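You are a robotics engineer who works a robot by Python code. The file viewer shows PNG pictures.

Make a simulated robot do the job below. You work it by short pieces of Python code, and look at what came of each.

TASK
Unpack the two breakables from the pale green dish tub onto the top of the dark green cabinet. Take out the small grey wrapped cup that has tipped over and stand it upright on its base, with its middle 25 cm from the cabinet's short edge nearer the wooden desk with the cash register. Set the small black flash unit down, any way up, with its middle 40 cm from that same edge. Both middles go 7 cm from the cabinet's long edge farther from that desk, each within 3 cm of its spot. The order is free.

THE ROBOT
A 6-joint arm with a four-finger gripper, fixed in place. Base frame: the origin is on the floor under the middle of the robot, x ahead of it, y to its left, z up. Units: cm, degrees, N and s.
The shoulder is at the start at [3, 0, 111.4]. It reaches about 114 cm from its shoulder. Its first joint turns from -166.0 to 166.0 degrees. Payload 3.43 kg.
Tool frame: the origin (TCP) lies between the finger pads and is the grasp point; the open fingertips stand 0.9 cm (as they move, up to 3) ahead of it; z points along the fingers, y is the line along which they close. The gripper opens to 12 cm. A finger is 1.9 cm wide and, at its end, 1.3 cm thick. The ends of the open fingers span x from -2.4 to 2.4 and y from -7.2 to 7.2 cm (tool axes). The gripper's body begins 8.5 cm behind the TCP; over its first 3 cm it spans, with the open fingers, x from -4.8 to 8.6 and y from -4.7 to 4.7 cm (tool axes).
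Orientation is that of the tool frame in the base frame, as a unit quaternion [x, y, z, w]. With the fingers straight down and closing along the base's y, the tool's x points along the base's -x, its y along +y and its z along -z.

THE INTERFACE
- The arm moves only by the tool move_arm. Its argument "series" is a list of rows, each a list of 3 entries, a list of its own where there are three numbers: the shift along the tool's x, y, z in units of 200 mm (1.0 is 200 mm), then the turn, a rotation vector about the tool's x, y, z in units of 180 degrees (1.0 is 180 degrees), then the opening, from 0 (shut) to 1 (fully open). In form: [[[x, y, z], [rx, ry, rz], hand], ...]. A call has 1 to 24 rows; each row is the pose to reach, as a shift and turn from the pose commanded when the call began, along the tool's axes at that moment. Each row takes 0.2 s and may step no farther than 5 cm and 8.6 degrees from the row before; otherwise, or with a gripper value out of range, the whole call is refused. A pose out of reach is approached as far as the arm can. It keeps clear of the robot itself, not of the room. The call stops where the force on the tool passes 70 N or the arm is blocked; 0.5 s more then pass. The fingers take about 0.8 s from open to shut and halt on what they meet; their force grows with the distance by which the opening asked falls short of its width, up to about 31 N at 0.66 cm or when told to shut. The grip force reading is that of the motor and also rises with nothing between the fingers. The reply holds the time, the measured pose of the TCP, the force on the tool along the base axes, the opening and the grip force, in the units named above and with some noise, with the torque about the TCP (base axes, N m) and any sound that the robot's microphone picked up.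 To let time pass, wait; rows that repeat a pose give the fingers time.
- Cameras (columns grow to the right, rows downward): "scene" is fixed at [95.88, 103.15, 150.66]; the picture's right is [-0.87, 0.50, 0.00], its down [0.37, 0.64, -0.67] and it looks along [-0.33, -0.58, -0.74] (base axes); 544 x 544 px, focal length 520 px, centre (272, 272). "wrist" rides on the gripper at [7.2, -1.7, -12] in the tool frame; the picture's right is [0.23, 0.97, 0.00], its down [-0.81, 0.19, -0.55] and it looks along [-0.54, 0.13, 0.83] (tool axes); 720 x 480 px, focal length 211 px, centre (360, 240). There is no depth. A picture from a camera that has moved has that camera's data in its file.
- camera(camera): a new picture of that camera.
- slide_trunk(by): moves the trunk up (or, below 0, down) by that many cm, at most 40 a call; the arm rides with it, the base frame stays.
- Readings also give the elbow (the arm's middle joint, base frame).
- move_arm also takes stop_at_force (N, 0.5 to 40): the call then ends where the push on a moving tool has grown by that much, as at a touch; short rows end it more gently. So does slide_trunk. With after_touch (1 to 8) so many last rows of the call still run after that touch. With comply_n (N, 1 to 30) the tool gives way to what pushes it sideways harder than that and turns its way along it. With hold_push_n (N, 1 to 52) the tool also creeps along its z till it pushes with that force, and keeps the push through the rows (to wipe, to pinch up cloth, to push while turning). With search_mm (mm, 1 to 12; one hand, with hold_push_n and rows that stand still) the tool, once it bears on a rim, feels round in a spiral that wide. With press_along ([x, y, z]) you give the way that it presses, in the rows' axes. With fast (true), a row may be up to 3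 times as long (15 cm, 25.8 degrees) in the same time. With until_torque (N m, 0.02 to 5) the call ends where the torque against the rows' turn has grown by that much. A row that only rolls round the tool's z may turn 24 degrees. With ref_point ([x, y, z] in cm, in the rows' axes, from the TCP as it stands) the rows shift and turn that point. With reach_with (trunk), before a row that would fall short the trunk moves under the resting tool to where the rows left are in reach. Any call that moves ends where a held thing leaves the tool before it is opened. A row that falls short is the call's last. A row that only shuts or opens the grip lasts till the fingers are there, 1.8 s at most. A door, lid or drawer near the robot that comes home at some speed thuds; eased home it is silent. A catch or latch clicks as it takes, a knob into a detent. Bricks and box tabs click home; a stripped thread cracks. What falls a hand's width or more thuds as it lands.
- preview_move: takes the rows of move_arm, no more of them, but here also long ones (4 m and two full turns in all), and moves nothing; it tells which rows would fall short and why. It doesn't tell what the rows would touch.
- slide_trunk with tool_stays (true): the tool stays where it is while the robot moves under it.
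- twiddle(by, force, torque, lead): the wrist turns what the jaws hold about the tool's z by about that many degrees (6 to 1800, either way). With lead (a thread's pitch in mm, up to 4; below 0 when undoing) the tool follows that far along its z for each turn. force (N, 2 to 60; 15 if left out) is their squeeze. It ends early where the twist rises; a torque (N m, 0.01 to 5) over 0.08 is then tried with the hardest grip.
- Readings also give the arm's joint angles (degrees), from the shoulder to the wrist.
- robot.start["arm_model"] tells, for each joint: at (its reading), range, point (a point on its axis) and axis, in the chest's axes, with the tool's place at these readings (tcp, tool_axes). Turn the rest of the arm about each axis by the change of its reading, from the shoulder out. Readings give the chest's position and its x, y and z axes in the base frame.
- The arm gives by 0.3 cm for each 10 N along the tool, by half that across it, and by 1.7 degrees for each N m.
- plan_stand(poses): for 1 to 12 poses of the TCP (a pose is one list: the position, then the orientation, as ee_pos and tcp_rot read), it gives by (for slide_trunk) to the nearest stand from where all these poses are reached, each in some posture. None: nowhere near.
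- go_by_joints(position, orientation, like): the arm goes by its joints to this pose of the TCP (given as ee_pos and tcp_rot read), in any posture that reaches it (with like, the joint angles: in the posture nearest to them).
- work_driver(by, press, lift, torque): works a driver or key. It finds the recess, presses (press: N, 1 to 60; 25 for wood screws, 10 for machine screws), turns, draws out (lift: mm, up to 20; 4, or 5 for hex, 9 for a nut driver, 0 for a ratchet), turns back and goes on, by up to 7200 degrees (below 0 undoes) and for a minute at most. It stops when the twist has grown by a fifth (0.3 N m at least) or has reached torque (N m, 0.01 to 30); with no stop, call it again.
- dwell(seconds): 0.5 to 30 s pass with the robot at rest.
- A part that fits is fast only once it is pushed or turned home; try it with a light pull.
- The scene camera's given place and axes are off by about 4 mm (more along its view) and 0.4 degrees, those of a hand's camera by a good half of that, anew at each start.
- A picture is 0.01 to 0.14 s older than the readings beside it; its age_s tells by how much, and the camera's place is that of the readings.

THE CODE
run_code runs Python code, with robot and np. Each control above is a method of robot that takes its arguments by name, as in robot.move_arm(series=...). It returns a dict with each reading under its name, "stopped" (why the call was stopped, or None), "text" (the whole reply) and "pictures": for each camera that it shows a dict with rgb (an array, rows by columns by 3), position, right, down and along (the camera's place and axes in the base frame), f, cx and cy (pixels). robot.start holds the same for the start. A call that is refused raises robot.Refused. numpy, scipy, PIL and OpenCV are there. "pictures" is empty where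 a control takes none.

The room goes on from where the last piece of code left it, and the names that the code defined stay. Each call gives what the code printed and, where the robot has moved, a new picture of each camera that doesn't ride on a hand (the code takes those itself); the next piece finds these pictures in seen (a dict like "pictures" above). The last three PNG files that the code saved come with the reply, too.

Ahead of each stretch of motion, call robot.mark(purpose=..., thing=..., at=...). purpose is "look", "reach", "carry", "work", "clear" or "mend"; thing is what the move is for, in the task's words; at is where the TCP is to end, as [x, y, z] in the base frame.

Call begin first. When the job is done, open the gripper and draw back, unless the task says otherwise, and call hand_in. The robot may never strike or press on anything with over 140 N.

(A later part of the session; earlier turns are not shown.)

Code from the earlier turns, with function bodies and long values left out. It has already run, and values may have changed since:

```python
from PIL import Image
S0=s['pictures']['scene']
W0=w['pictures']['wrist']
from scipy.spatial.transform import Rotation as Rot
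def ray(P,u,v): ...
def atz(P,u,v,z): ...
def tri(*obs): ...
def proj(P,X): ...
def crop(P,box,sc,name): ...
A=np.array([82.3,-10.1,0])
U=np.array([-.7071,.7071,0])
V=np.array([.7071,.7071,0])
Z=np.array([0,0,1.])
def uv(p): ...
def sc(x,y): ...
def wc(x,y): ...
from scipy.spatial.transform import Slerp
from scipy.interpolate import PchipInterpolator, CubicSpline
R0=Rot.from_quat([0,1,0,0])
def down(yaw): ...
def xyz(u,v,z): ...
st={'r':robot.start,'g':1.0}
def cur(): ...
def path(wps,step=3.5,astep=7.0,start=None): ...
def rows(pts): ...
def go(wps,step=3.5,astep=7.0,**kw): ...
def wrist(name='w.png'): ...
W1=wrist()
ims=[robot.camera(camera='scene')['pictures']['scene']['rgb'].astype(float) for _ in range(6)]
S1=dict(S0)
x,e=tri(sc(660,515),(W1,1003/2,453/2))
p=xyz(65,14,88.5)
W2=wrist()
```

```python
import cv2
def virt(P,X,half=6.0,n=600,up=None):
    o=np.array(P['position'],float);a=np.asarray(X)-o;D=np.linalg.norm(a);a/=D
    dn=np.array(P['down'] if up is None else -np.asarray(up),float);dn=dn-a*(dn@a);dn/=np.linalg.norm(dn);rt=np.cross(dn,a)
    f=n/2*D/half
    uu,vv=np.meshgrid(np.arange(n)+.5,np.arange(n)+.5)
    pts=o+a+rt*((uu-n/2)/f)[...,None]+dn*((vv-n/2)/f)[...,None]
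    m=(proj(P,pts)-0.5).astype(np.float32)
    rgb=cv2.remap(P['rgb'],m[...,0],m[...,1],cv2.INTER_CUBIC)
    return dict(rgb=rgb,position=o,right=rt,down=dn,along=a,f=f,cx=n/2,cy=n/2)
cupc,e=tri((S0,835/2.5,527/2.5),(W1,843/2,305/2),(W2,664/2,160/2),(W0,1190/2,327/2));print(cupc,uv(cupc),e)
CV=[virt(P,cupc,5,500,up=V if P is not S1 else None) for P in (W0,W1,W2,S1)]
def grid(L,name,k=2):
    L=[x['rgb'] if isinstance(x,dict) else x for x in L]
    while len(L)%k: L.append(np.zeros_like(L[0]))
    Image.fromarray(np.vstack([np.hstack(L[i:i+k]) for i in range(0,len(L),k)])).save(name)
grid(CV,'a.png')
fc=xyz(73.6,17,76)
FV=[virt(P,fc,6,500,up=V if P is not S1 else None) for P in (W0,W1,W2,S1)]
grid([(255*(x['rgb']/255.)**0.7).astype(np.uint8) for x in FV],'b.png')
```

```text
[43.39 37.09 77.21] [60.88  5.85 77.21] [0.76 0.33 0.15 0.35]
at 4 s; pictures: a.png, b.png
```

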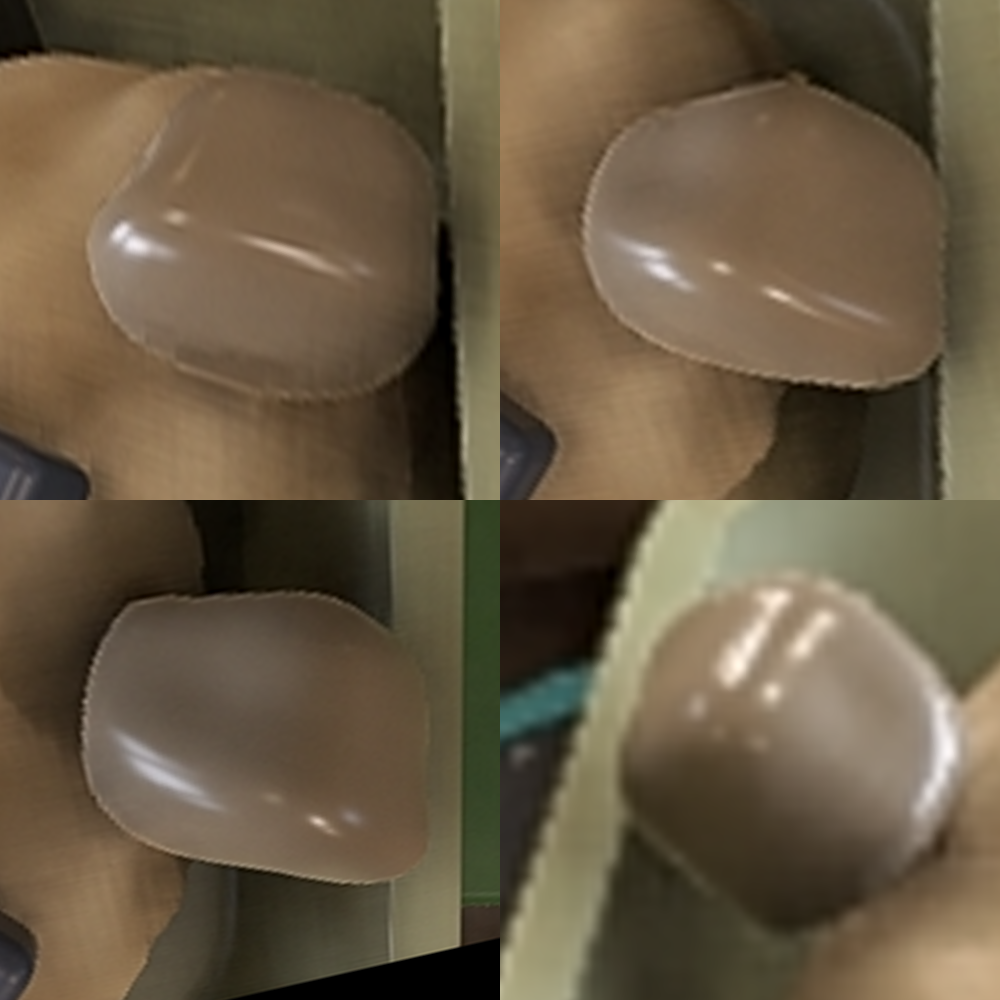

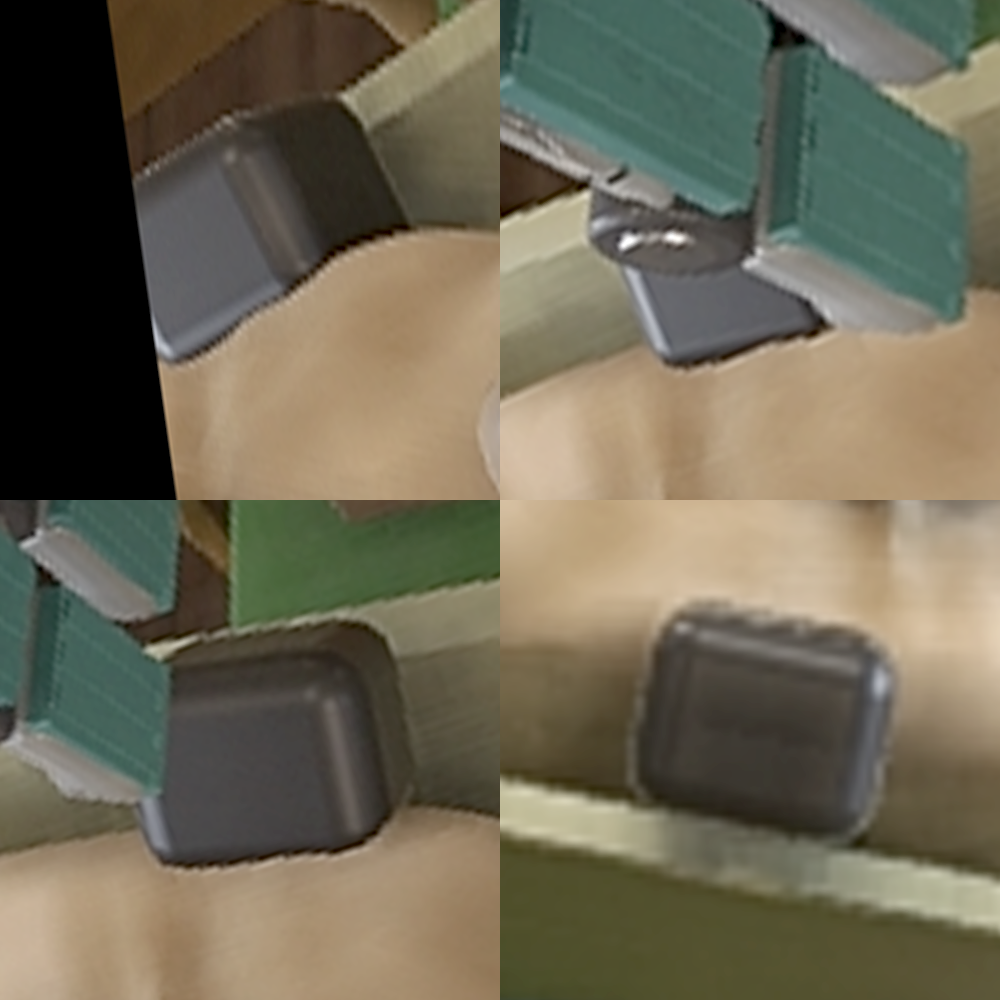

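```python
from scipy.optimize import least_squares
sil=[[(140,178),(185,148),(235,115),(280,104),(325,95),(348,103),(368,135),(390,185),(408,222),(158,345),(175,362)],
[(122,270),(140,312),(160,352),(178,366)],
[(175,158),(215,143),(270,128),(335,118),(372,125),(392,160),(405,220),(412,280),(403,310),(140,310),(150,345),(175,365)],
[(165,115),(210,100),(300,112),(365,130),(392,170),(388,230),(378,300),(345,342),(260,328),(160,308),(135,280),(138,220),(148,150)]]
def raypts(views,sil,c,span=6,n=121):
    out=[];idx=[]
    for k,(P,S) in enumerate(zip(views,sil)):
        for u,v in S:
            o,d=ray(P,u,v);t=(c-o)@d+np.linspace(-span,span,n);out.append(o+t[:,None]*d);idx.append(k)
    return np.array(out),np.array(idx)
RP,idx=raypts(FV,sil,fc)
Rc=Rot.from_matrix(np.array([V,U,Z]).T)
def sdbox(p,h,r):
    q=np.abs(p)-(h-r);return np.linalg.norm(np.maximum(q,0),axis=-1)+np.minimum(q.max(-1),0)-r
def res(x):
    R=(Rc*Rot.from_rotvec(x[3:6])).as_matrix();off=x[10:].reshape(-1,3)
    d=sdbox((RP+off[idx][:,None]-x[:3])@R,x[6:9],x[9]).min(1)
    return np.r_[d,(off*np.array([.2,.3,.6,.08])[:,None]).ravel()]
for t in (-45,-20,0,20):
    x0=np.r_[fc-Z,0,np.radians(t),0,2.5,2.8,2.5,.8,np.zeros(12)]
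    s=least_squares(res,x0);x=s.x
    print(t,round(s.cost,3),uv(x[:3]),np.degrees(x[3:6]),x[6:10]*2,x[10:])
```

```text
-45 0.043 [72.87 16.89 76.48] [  1.46 -37.16   0.18] [4.81 5.9  4.89 2.39] [-0.04 -0.04  0.1  -0.07 -0.03  0.    0.01  0.02 -0.01  0.91 -0.36 -0.17]
-20 0.042 [72.8  16.83 76.61] [  1.53 -37.19   0.15] [4.79 5.86 4.87 2.36] [-0.04  0.04  0.13 -0.08 -0.    0.01  0.01  0.01 -0.01  0.62 -0.72 -0.44]
0 0.042 [72.81 16.84 76.59] [ 1.03 52.67  1.27] [4.88 5.87 4.78 2.36] [-0.04 -0.01  0.14 -0.08 -0.01  0.01  0.01  0.01 -0.01  0.66 -0.67 -0.4 ]
20 0.042 [72.79 16.83 76.63] [ 1.01 52.74  1.21] [4.87 5.86 4.78 2.35] [-0.04  0.03  0.14 -0.08 -0.    0.02  0.02  0.01 -0.01  0.57 -0.78 -0.49]
at 4 s; pictures: none, as the robot has not moved
```

```python
FX=x.copy() if False else None
x0=np.r_[fc-Z,0,np.radians(-20),0,2.5,2.8,2.5,.8,np.zeros(12)];FX=least_squares(res,x0).x
flc=FX[:3];flR=Rc*Rot.from_rotvec(FX[3:6]);print(flR.as_matrix())
Rg=flR*Rot.from_euler('y',15,degrees=True)*R0
print(Rg.as_matrix())
tz=Rg.apply([0,0,1]);tx=Rg.apply([1,0,0])
pre=flc-tx*0.4-tz*8
print(uv(pre),robot.preview_move(series=rows(path([(pre,Rg,0.7)])))['text'])
robot.mark(purpose='reach',thing='small black flash unit',at=pre.tolist())
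r=go([(pre,Rg,0.7)],step=2.5,astep=5)
W3=wrist();T3=cur();O3=r['opening']
grid([virt(W3,flc,7,600,up=V),virt(W3,cupc,5,600,up=V)],'a.png')
```

```text
[[ 0.57 -0.71 -0.41]
 [ 0.56  0.7  -0.45]
 [ 0.6   0.02  0.8 ]]
[[-0.65 -0.71  0.25]
 [-0.66  0.7   0.29]
 [-0.38  0.02 -0.93]]
[72.59 14.18 84.17] every row is in reach
t: 6.0
ee_pos: [40.44, 51.24, 84.16]
tcp_rot: [-0.379, 0.904, 0.088, 0.175]
ft_force: [-1.0, 0.6, 0.1]
ft_torque: [0.01, -0.01, -0.02]
opening: 8.36
grip_force: 0.0
joint angles: [-54.5, 42.9, 0.0, 156.1, -2.1, 67.3, 9.4]
elbow: [19.41, 22.91, 141.98]
joints allow a turn about the tool's z of: [160.0, -180.0]
trunk travel left (down, up): [-10.1, 43.9]
chest position: [0.23, 0.17, 111.35]
chest axes: [[1.0, -0.0001, -0.002], [0.0001, 1.0, -0.003], [0.002, 0.003, 1.0]]
at 6 s; pictures: scene, w.png, a.png
```

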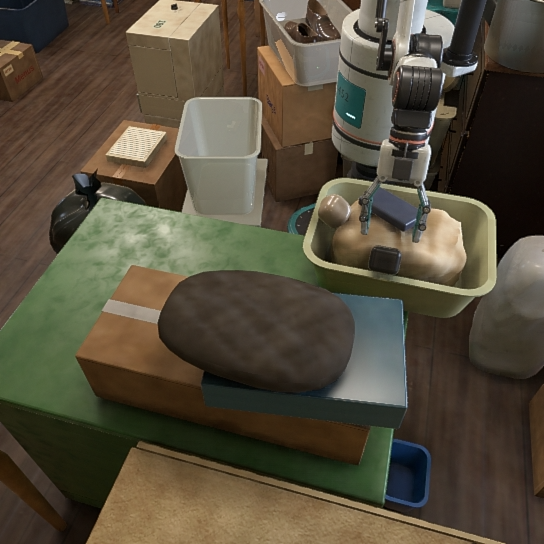

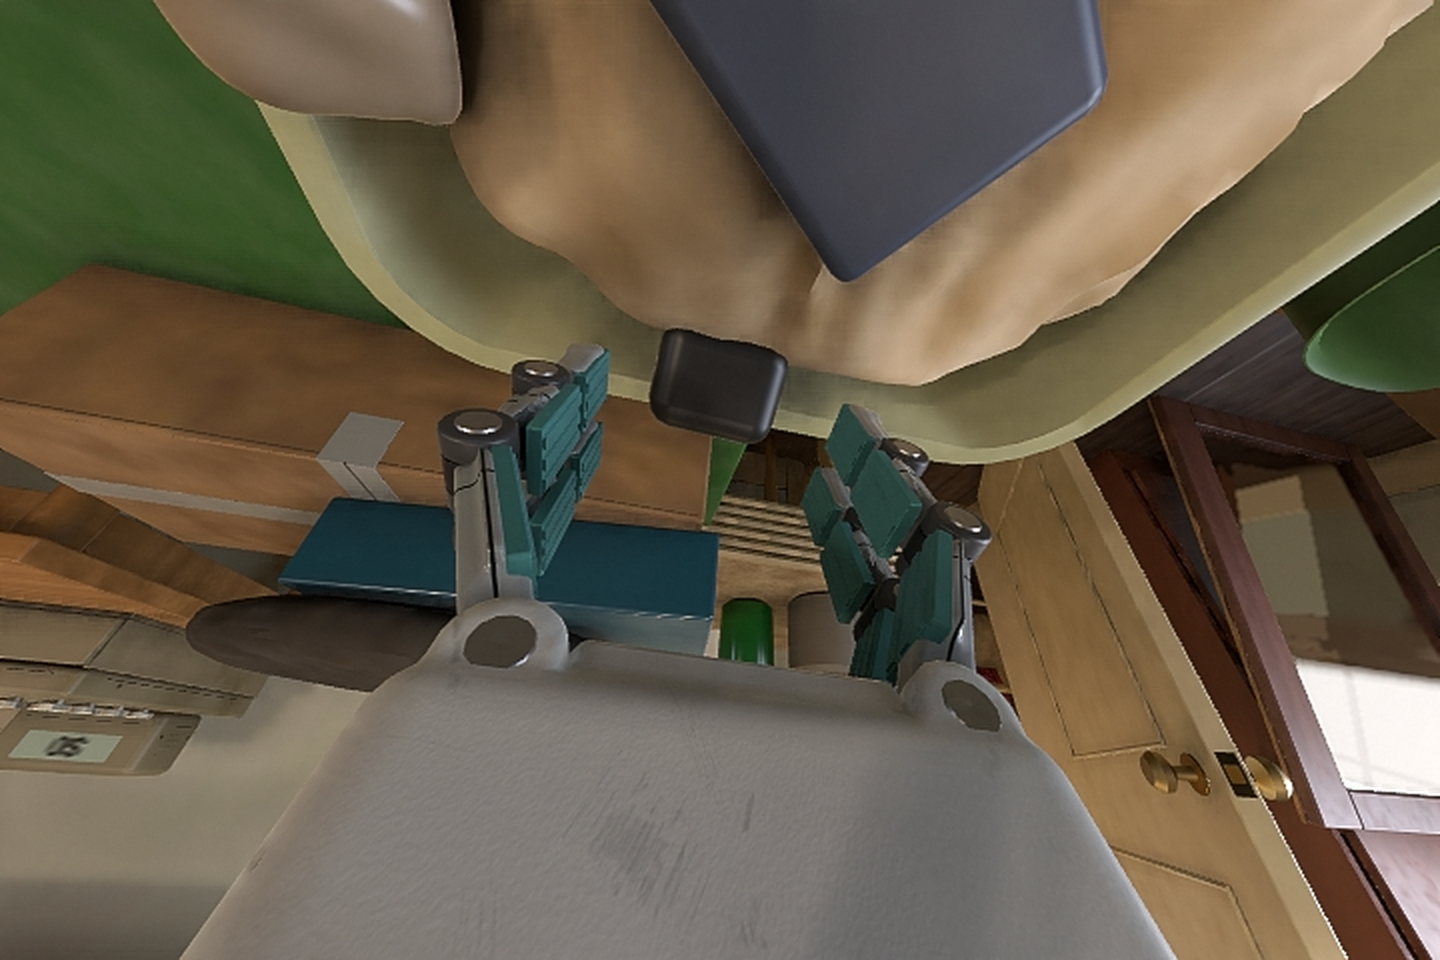

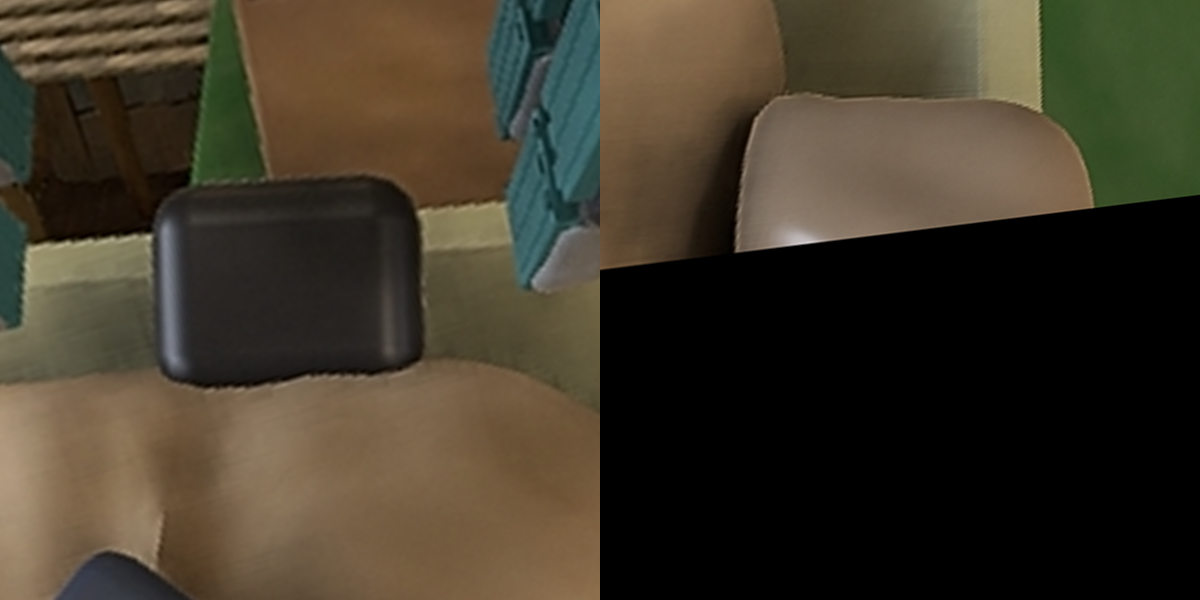

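```python
FV.append(virt(W3,flc,7,600,up=V))
sil.append([(153,225),(165,198),(195,186),(280,180),(365,175),(400,187),(419,215),(424,280),(424,345),(154,290),(157,355),(170,378)])
RP,idx=raypts(FV,sil,fc)
def res(x):
    R=(Rc*Rot.from_rotvec(x[3:6])).as_matrix();off=x[10:].reshape(-1,3)
    d=sdbox((RP+off[idx][:,None]-x[:3])@R,x[6:9],x[9]).min(1)
    return np.r_[d,(off*np.array([.2,.3,.4,.08,.8])[:,None]).ravel()]
s=least_squares(res,np.r_[FX,0,0,0]);FX=x=s.x
print(s.cost,uv(x[:3]),np.degrees(x[3:6]),x[6:10]*2,x[10:])
def toolcam(P,T):
    Ri=T[1].inv();Q=dict(P);Q['position']=Ri.apply(P['position']-T[0])
    for k in('right','down','along'):Q[k]=Ri.apply(P[k])
    return Q
TC=toolcam(W3,T3);print(TC['position'])
def aty(P,u,v,y):
    o,d=ray(P,u,v);return o+d*(y-o[1])/d[1]
for op,L,Rr in [(11.95,[(541,351),(541,405),(541,430),(541,473)],[(905,433),(880,474),(870,497),(850,535)]),(10.95,[(562,350)],[(888,422),(864,468)]),(8.36,[(609,350)],[(845,404),(826,446),(818,468),(803,506)])]:
    print(op,[aty(TC,u/2,v/2,-op/2) for u,v in L],[aty(TC,u/2,v/2,op/2) for u,v in Rr])
print('flash in tool',T3[1].inv().apply(x[:3]-T3[0]))
# bundle silhouette lines in flash frame
flR=Rc*Rot.from_rotvec(x[3:6])
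for P,pts in [(FV[4],[(20,385),(90,378),(140,376),(330,375),(440,360),(500,368)]),(FV[2],[(50,358),(120,347),(420,305),(480,315)]),(FV[1],[(60,390),(130,372),(340,330)])]:
    for p in pts:
        o,d=ray(P,*p);o=flR.inv().apply(o-x[:3]);d=flR.inv().apply(d)
        print([o+d*(zz-o[2])/d[2] for zz in (2,0,-1)])
    print()
```

```text
0.057264751023535856 [72.9  16.92 76.75] [  1.88 -37.53  -0.24] [4.72 5.86 4.87 2.31] [-0.07  0.16  0.23 -0.1   0.12  0.14 -0.01  0.17  0.07  0.62 -0.59 -0.3
  0.01 -0.06 -0.05]
[  7.12  -1.79 -11.81]
11.95 [array([ 2.44, -5.97,  0.36]), array([ 0.73, -5.97,  0.36]), array([-0.16, -5.97,  0.36]), array([-1.84, -5.97,  0.35])] [array([2.05, 5.97, 1.24]), array([0.2 , 5.97, 1.44]), array([-0.79,  5.97,  1.31]), array([-2.75,  5.97,  1.3 ])]
10.95 [array([ 2.49, -5.47,  0.65])] [array([2.13, 5.47, 1.72]), array([0.12, 5.47, 1.8 ])]
8.36 [array([ 2.71, -4.18,  0.93])] [array([2.04, 4.18, 2.82]), array([0.16, 4.18, 2.92]), array([-0.82,  4.18,  2.79]), array([-2.71,  4.18,  2.67])]
flash in tool [-0.06 -0.31  8.04]
[array([-1.72,  5.86,  2.  ]), array([-1.71,  6.64,  0.  ]), array([-1.71,  7.02, -1.  ])]
[array([-1.66,  4.33,  2.  ]), array([-1.65,  4.95,  0.  ]), array([-1.65,  5.25, -1.  ])]
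[array([-1.69,  3.25,  2.  ]), array([-1.68,  3.75,  0.  ]), array([-1.67,  4.  , -1.  ])]
[array([-1.92, -0.77,  2.  ]), array([-1.93, -0.69,  0.  ]), array([-1.94, -0.65, -1.  ])]
[array([-1.75, -3.06,  2.  ]), array([-1.75, -3.23,  0.  ]), array([-1.75, -3.31, -1.  ])]
[array([-1.99, -4.28,  2.  ]), array([-2.01, -4.57,  0.  ]), array([-2.03, -4.71, -1.  ])]

[array([-1.59,  5.18,  2.  ]), array([-2.3 ,  6.38,  0.  ]), array([-2.65,  6.98, -1.  ])]
[array([-1.53,  3.33,  2.  ]), array([-2.22,  4.37,  0.  ]), array([-2.57,  4.89, -1.  ])]
[array([-1.39, -3.7 ,  2.  ]), array([-2.07, -3.27,  0.  ]), array([-2.42, -3.05, -1.  ])]
[array([-1.76, -4.89,  2.  ]), array([-2.48, -4.56,  0.  ]), array([-2.84, -4.4 , -1.  ])]

[array([-1.98,  5.53,  2.  ]), array([-2.43,  7.22,  0.  ]), array([-2.66,  8.07, -1.  ])]
[array([-1.98,  3.34,  2.  ]), array([-2.43,  4.88,  0.  ]), array([-2.65,  5.65, -1.  ])]
[array([-2.23, -2.41,  2.  ]), array([-2.69, -1.26,  0.  ]), array([-2.93, -0.68, -1.  ])]
at 6 s; pictures: none, as the robot has not moved
```

```python
flc=FX[:3]+T3[1].apply([0,0.25,0])
gp=flc-tx*0.6-tz*1.4
robot.mark(purpose='reach',thing='small black flash unit',at=gp.tolist())
r=go([(gp,Rg,0.64)],step=1.5,stop_at_force=4)
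W4=wrist();T4=cur()
print(uv(gp),uv(T4[0]))
```

```text
t: 9.2
ee_pos: [42.83, 53.52, 78.09]
tcp_rot: [-0.379, 0.905, 0.088, 0.173]
ft_force: [-0.8, -0.3, -0.2]
ft_torque: [0.01, -0.01, -0.01]
opening: 7.76
grip_force: 0.1
joint angles: [-53.9, 52.7, 0.0, 158.6, -1.8, 67.5, 8.8]
elbow: [22.68, 26.62, 136.68]
joints allow a turn about the tool's z of: [160.0, -180.0]
trunk travel left (down, up): [-10.1, 43.9]
chest position: [0.26, 0.18, 111.35]
chest axes: [[1.0, 0.0, -0.0022], [0.0, 1.0, -0.0031], [0.0022, 0.0031, 1.0]]
[73.12 16.94 78.28] [72.89 17.08 78.09]
at 9 s; pictures: scene, w.png
```

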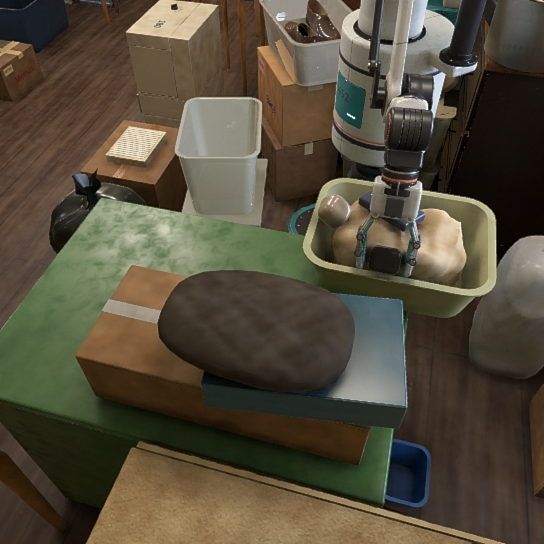

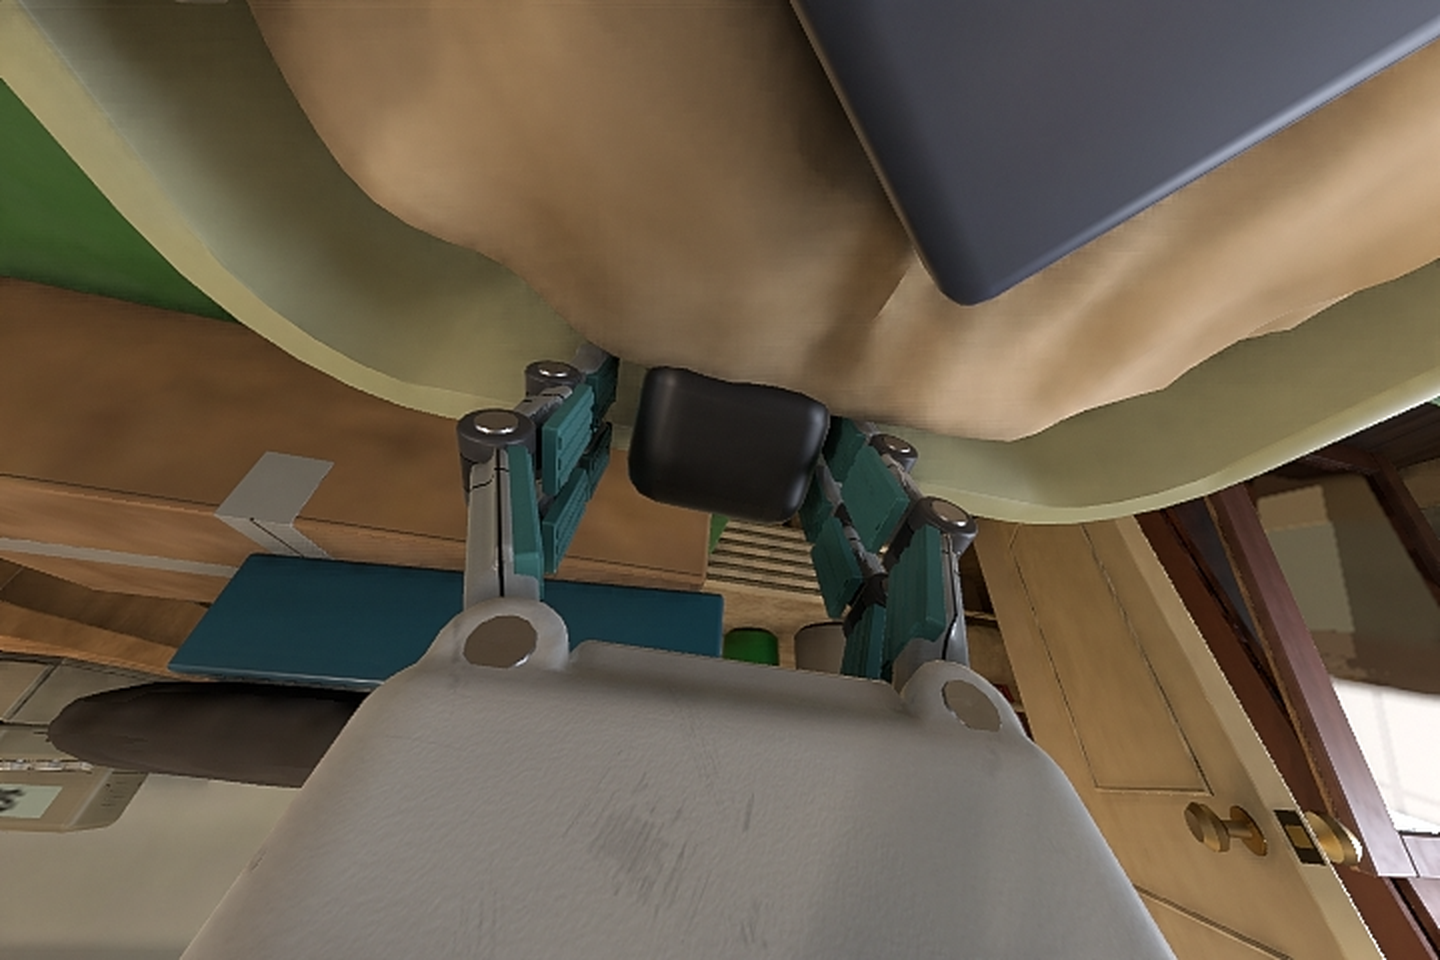

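```python
def grip(g,n=1):
    r=robot.move_arm(series=[[[0,0,0],[0,0,0],float(g)]]*n);st['r']=r;st['g']=g;print(r['text']);return r
r=grip(5.3/12)
W5=wrist();T5=cur()
```

```text
t: 10.5
ee_pos: [42.84, 53.55, 78.13]
tcp_rot: [-0.379, 0.905, 0.085, 0.173]
ft_force: [-0.2, 0.5, 1.9]
mean force: [0.26, -0.15, 1.74]
ft_torque: [0.01, 0.03, -0.06]
opening: 5.99
grip_force: 30.3
joint angles: [-54.1, 52.6, 0.0, 158.4, -2.2, 67.7, 9.2]
elbow: [22.19, 26.66, 136.94]
joints allow a turn about the tool's z of: [160.0, -180.0]
trunk travel left (down, up): [-10.1, 43.9]
chest position: [0.25, 0.17, 111.35]
chest axes: [[1.0, 0.0, -0.0021], [0.0, 1.0, -0.003], [0.0021, 0.003, 1.0]]
at 11 s; pictures: scene, w.png
```

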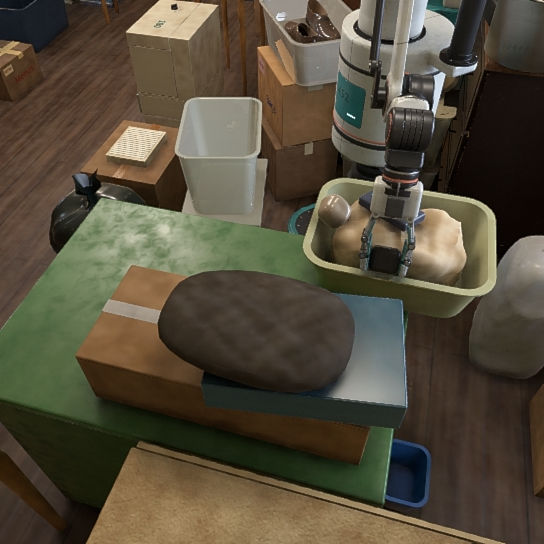

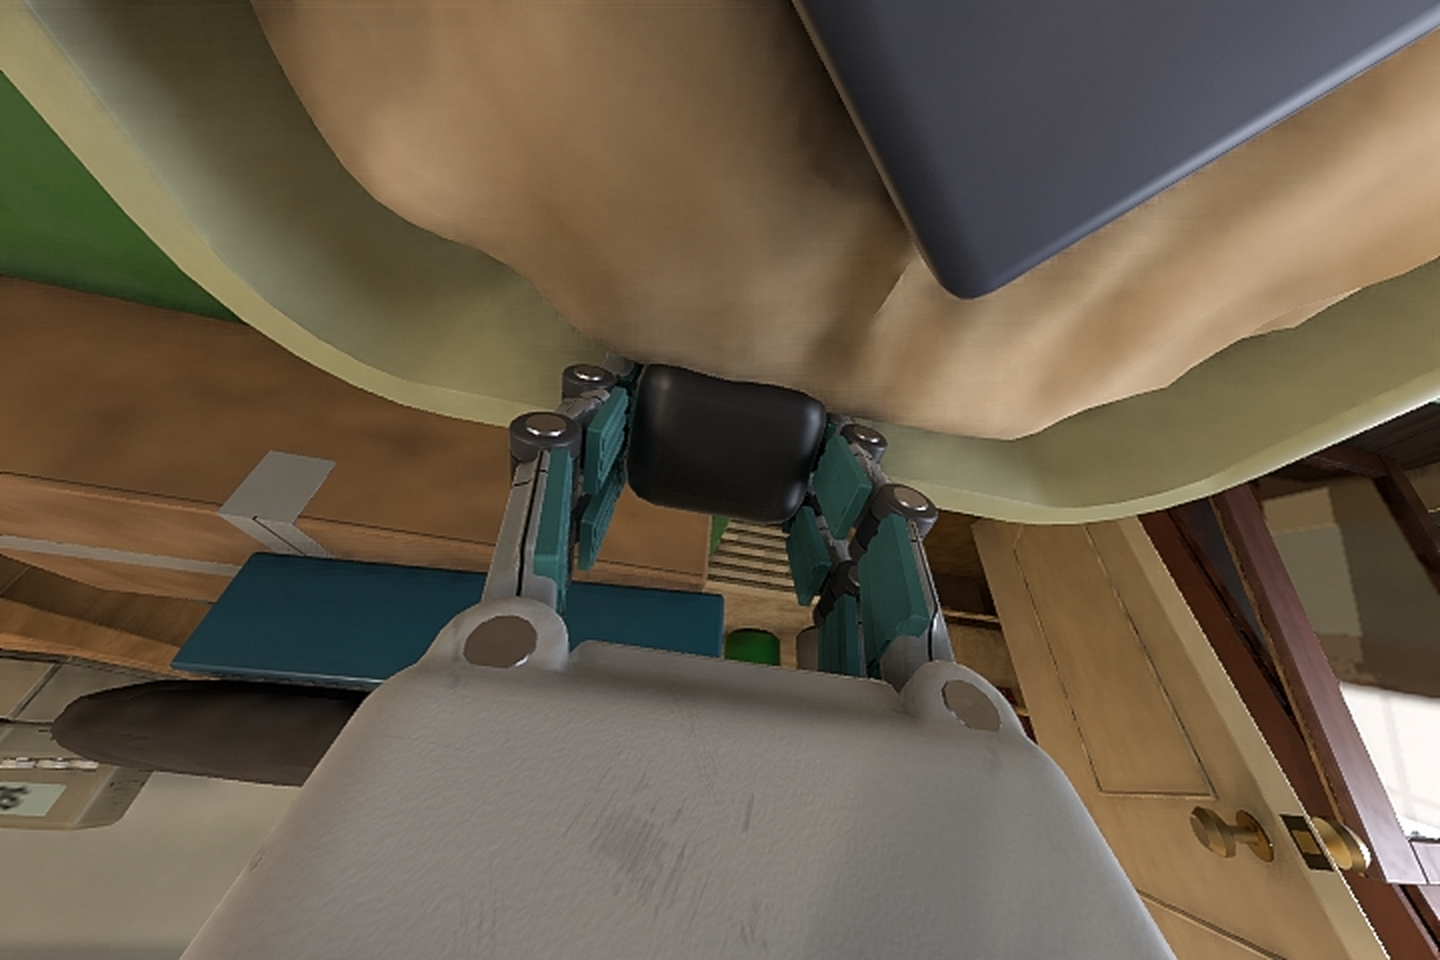

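```python
fl_in=(T5[1].inv().apply(FX[:3]-T5[0]),T5[1].inv()*(Rc*Rot.from_rotvec(FX[3:6])));print(fl_in[0],fl_in[1].as_matrix())
p=xyz(71.5,17.5,86.5)
robot.mark(purpose='carry',thing='small black flash unit',at=p.tolist())
r=go([(T5[0]+Z*3+V*0.5,T5[1],st['g']),(p,down(45)*Rot.from_euler('y',-5,degrees=True),st['g'])],step=2,astep=6)
W6=wrist();T6=cur()
grid([virt(W6,T6[0]+T6[1].apply(fl_in[0]),6,600,up=V),virt(W6,cupc,5,600,up=V)],'a.png')
```

```text
[ 0.69 -0.04  1.2 ] [[-0.96 -0.01  0.26]
 [-0.01  1.   -0.  ]
 [-0.26 -0.01 -0.96]]
t: 12.2
ee_pos: [44.15, 52.9, 86.88]
tcp_rot: [-0.383, 0.923, 0.016, 0.04]
ft_force: [-0.3, 0.3, -0.6]
ft_torque: [0.02, -0.01, 0.0]
opening: 5.99
grip_force: 30.8
joint angles: [-52.3, 45.3, 0.0, 139.5, -0.7, 84.8, 7.3]
elbow: [20.93, 23.38, 140.75]
joints allow a turn about the tool's z of: [160.0, -180.0]
trunk travel left (down, up): [-10.1, 43.9]
chest position: [0.28, 0.18, 111.35]
chest axes: [[1.0, 0.0, -0.0025], [0.0, 1.0, -0.0032], [0.0025, 0.0032, 1.0]]
at 12 s; pictures: scene, w.png, a.png
```

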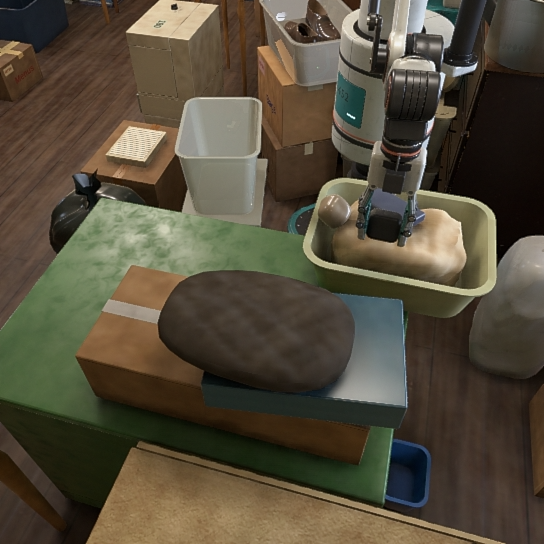

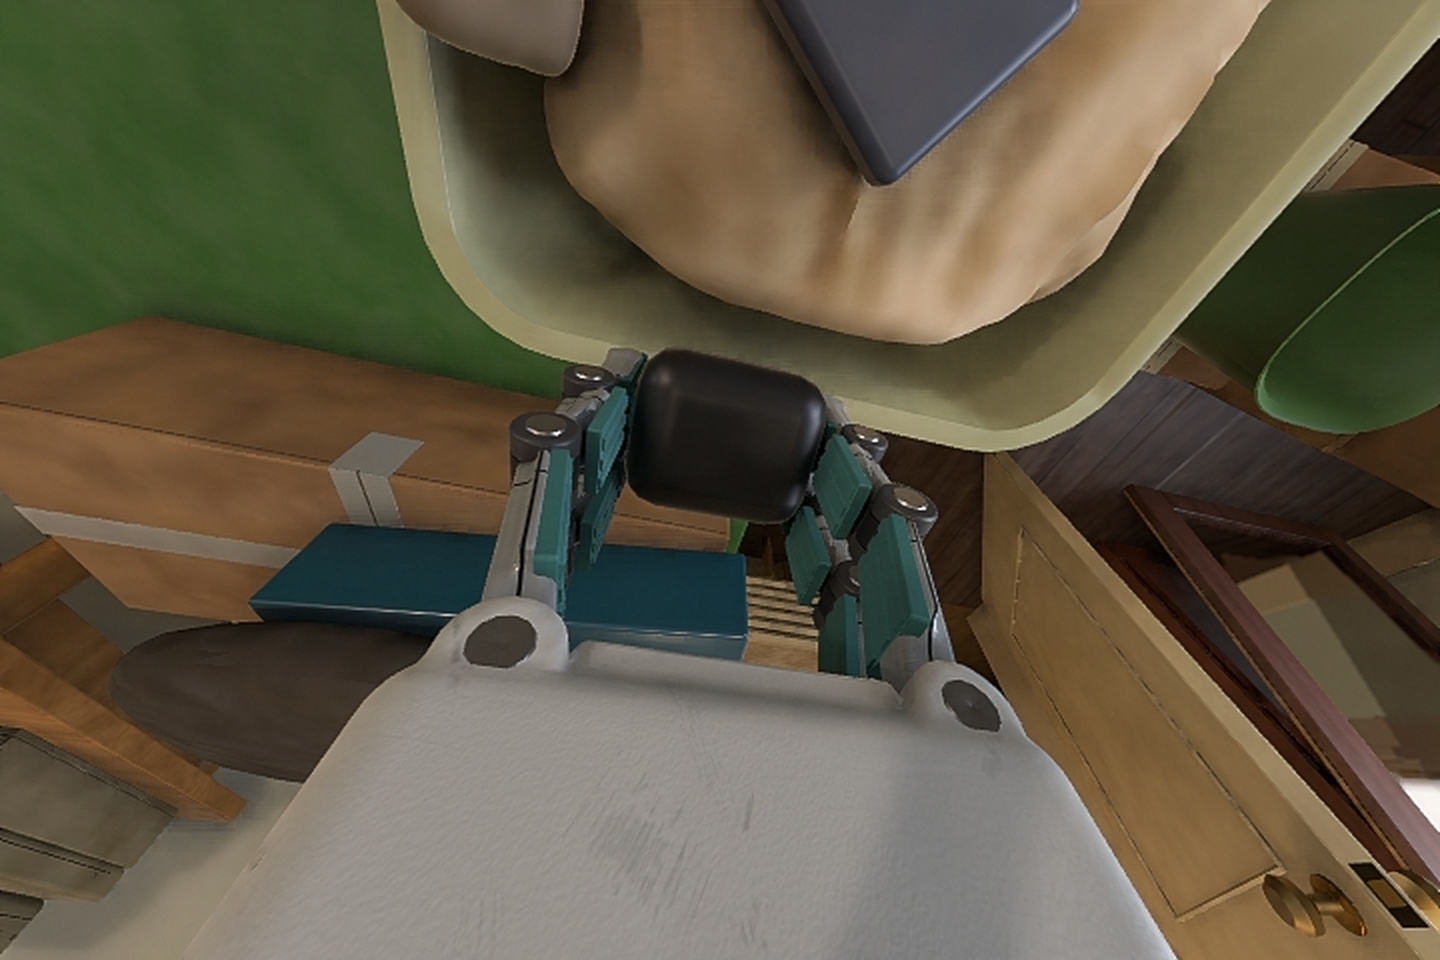

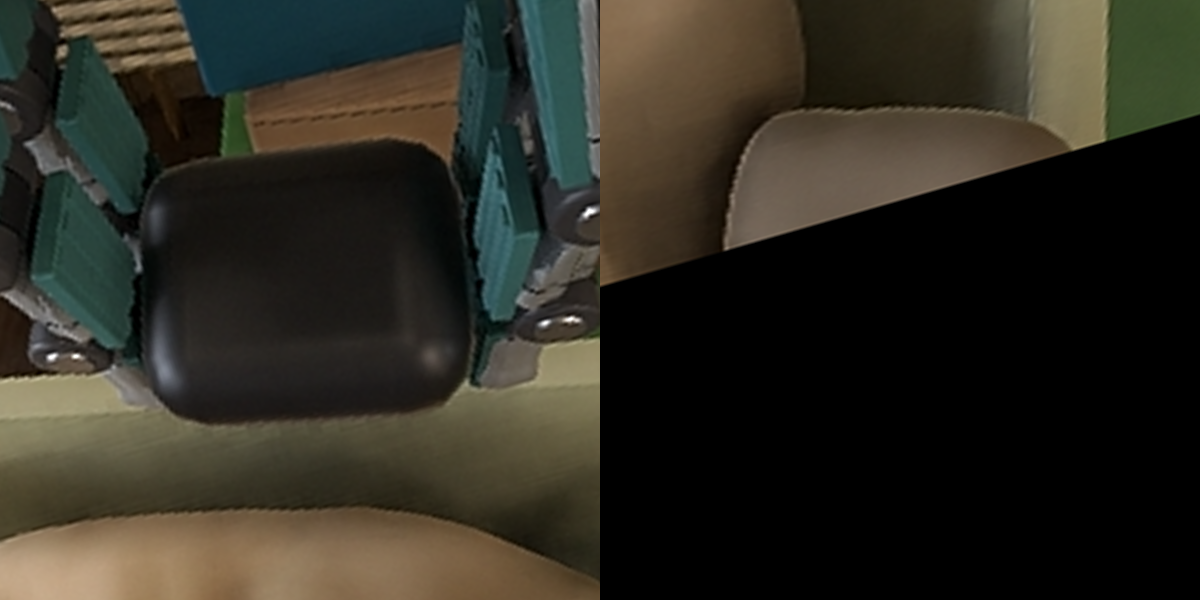

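```python
Rp=Rc*fl_in[1].inv()
def tcp_for(c,R,off): return c-R.apply(off)
hov=tcp_for(xyz(40,7,69.5),Rp,fl_in[0]);g=st['g']
mid=xyz(47,10.5,84)
print(robot.preview_move(series=rows([(mid,Rp,g),(hov,Rp,g),(hov-4*Z,Rp,g)]))['text'])
robot.mark(purpose='carry',thing='small black flash unit',at=(hov-3*Z).tolist())
r=go([(xyz(58,15,87.5),Slerp([0,1],Rot.concatenate([T6[1],Rp]))(0.6),g),(mid,Rp,g)])
W7=wrist('b.png');T7=cur()
if not r['stopped']:
    r=go([(hov+Z*5+U*1,Rp,g),(hov,Rp,g)],step=2.8)
    W8=wrist();T8=cur()
    grid([virt(W7,cupc,5,600,up=V),virt(W8,cupc,5,600,up=Z)],'a.png')
```

```text
every row is in reach
t: 14.4
ee_pos: [56.34, 30.54, 83.84]
tcp_rot: [-0.385, 0.913, -0.052, -0.124]
ft_force: [0.8, -0.3, -1.9]
ft_torque: [0.02, 0.0, -0.04]
opening: 5.99
grip_force: 30.6
joint angles: [-31.3, 51.7, 0.0, 140.3, -4.0, 104.6, -14.9]
elbow: [31.07, 16.94, 137.32]
joints allow a turn about the tool's z of: [180.0, -150.0]
trunk travel left (down, up): [-10.1, 43.9]
chest position: [0.39, 0.23, 111.36]
chest axes: [[1.0, 0.0001, -0.0037], [-0.0001, 1.0, -0.0022], [0.0037, 0.0022, 1.0]]
t: 16.1
ee_pos: [60.01, 24.08, 70.23]
tcp_rot: [-0.38, 0.915, -0.056, -0.121]
ft_force: [-0.5, -0.6, -1.8]
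ft_torque: [-0.04, 0.0, 0.0]
opening: 5.99
grip_force: 30.2
joint angles: [-25.1, 67.5, 0.0, 150.4, -5.9, 103.9, -20.8]
elbow: [37.75, 16.22, 127.33]
joints allow a turn about the tool's z of: [190.0, -150.0]
trunk travel left (down, up): [-10.1, 43.9]
chest position: [0.42, 0.24, 111.35]
chest axes: [[1.0, 0.0, -0.0039], [0.0, 1.0, -0.0023], [0.0039, 0.0023, 1.0]]
at 16 s; pictures: scene, b.png, w.png, a.png
```

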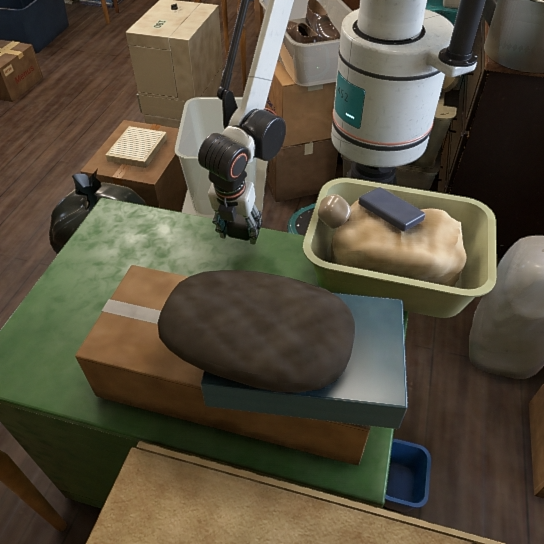

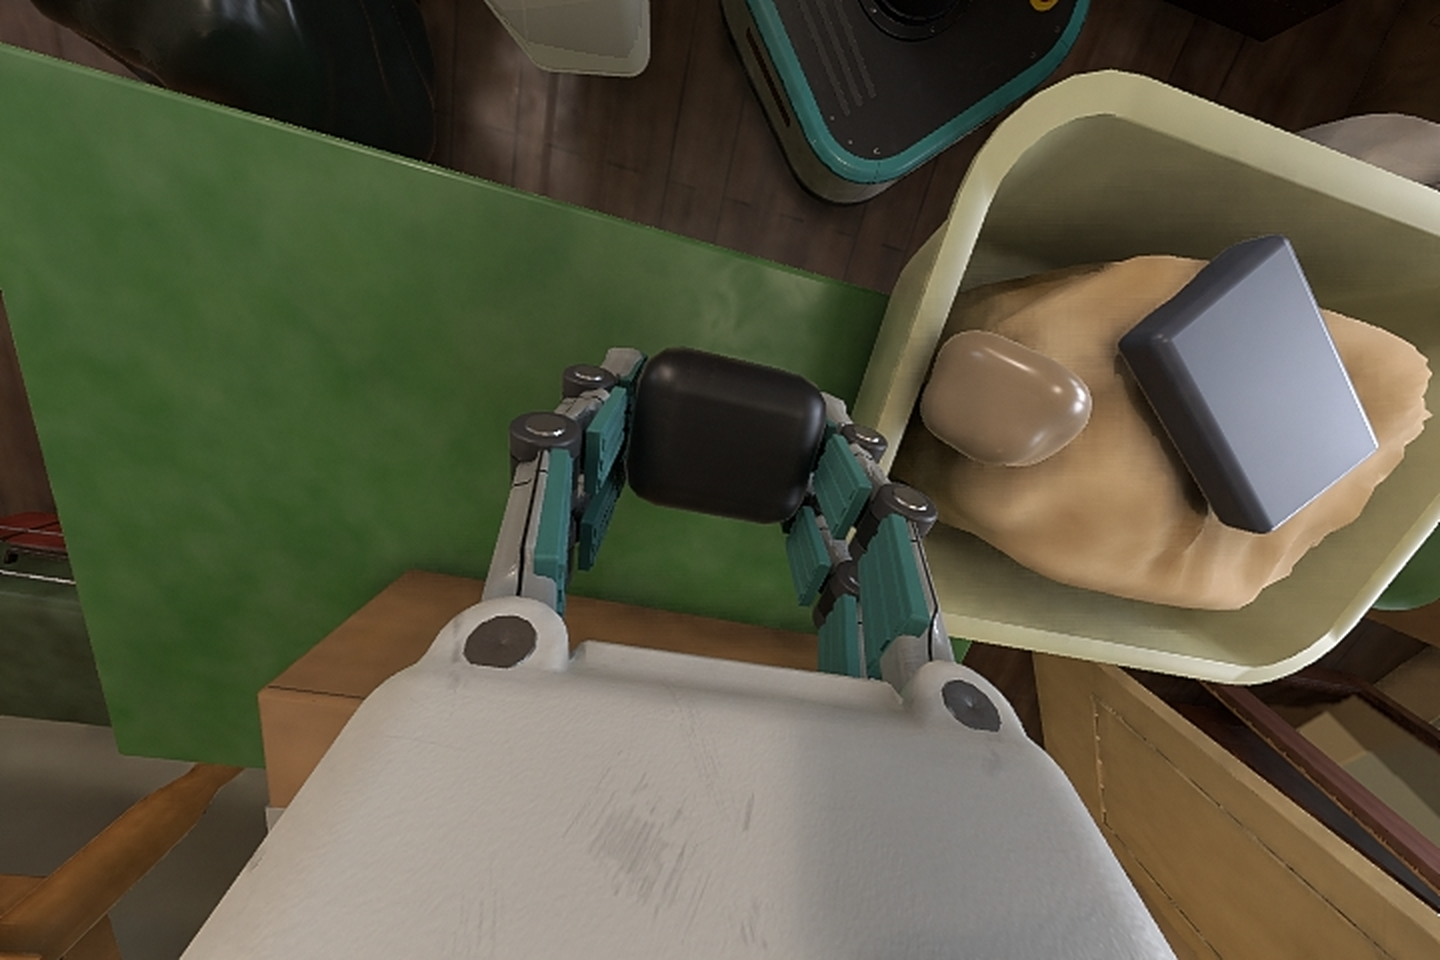

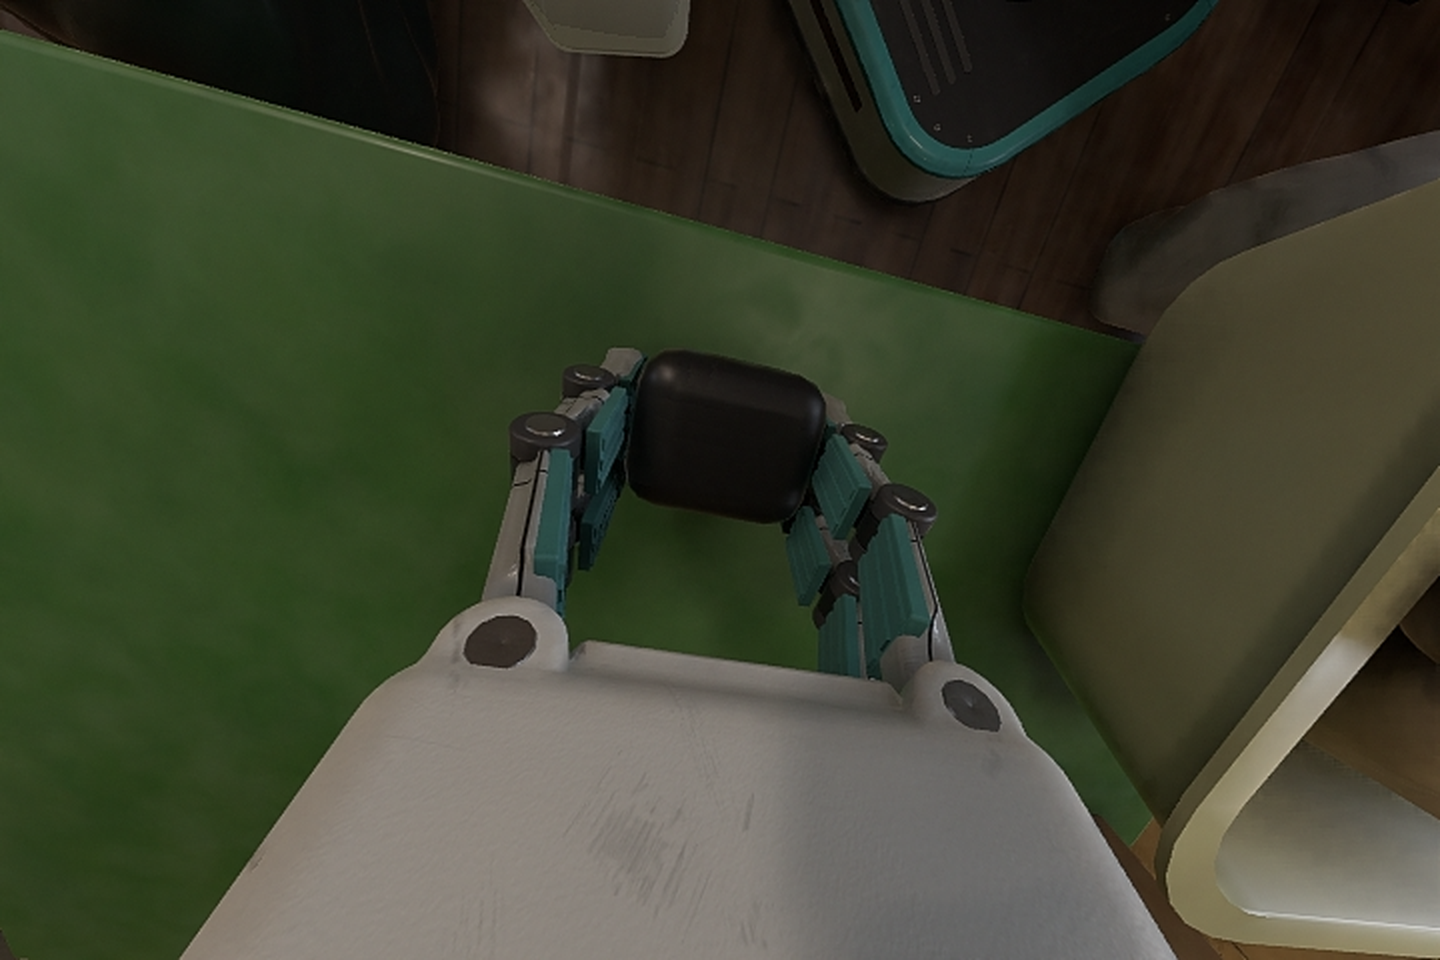

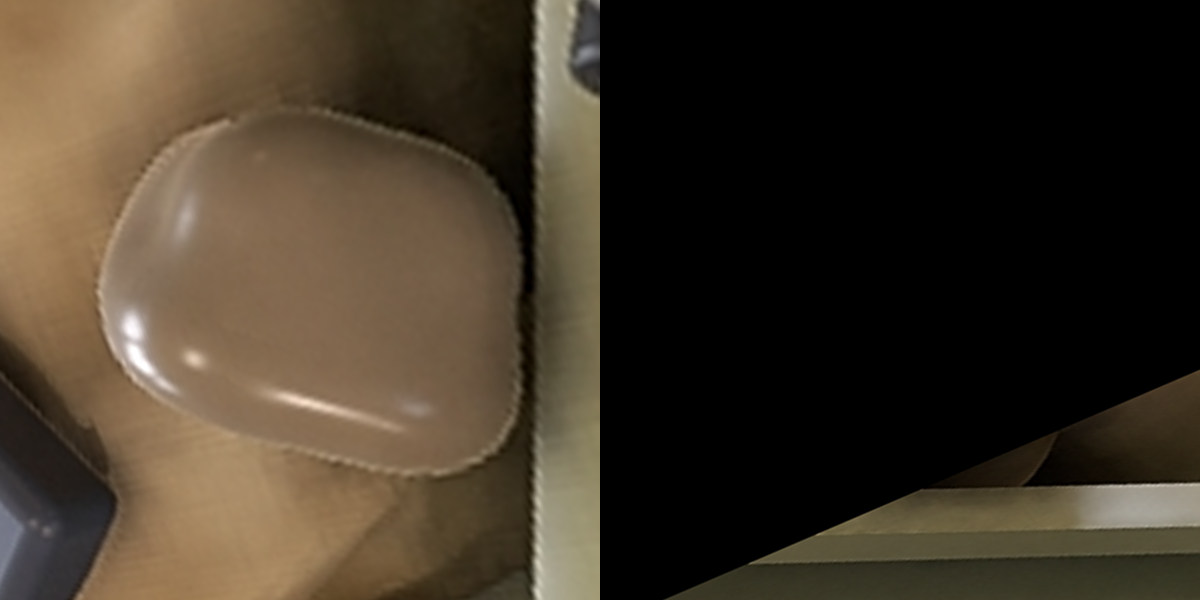

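```python
for z in (63,64):
    print(z,[uv(atz(W7,p[0]/2,p[1]/2,z)) for p in [(0,43),(888,294),(3,295),(75,585),(119,753)]],[uv(atz(W8,p[0]/2,p[1]/2,z)) for p in [(0,28),(1140,341),(5,940)]])
print(uv(T8[0]+T8[1].apply(fl_in[0])))
r=go([(hov-Z*4.8,Rp,st['g'])],step=0.3,stop_at_force=3)
W9=wrist();T9=cur();print(uv(T9[0]+T9[1].apply(fl_in[0])))
```

```text
63 [array([ 2.11,  0.11, 63.  ]), array([59.1 , -0.02, 63.  ]), array([-1.08, 14.98, 63.  ]), array([-1.18, 38.28, 63.  ]), array([-1.07, 57.62, 63.  ])] [array([11.88,  0.04, 63.  ]), array([59.26, -0.06, 63.  ]), array([-1.26, 55.53, 63.  ])]
64 [array([ 3.37,  0.3 , 64.  ]), array([58.7 ,  0.18, 64.  ]), array([ 0.28, 14.74, 64.  ]), array([ 0.17, 37.35, 64.  ]), array([ 0.28, 56.14, 64.  ])] [array([13.16,  0.26, 64.  ]), array([58.24,  0.17, 64.  ]), array([ 0.65, 53.06, 64.  ])]
[39.88  7.42 69.25]
t: 20.2
ee_pos: [59.55, 23.57, 66.4]
tcp_rot: [-0.385, 0.913, -0.053, -0.124]
ft_force: [0.4, 0.0, -0.6]
ft_torque: [0.03, -0.01, -0.03]
opening: 5.99
grip_force: 30.5
joint angles: [-24.8, 71.8, 0.0, 153.2, -5.7, 104.2, -21.6]
elbow: [39.22, 16.28, 124.26]
joints allow a turn about the tool's z of: [190.0, -150.0]
trunk travel left (down, up): [-10.1, 43.9]
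chest position: [0.39, 0.23, 111.36]
chest axes: [[1.0, 0.0, -0.0037], [0.0, 1.0, -0.0021], [0.0037, 0.0021, 1.0]]
stopped in row 18: the force on the tool changed by as much as was asked; the commanded pose now lies on the row's line, as far along as the tool got
[39.84  6.73 65.42]
at 20 s; pictures: scene, w.png
```

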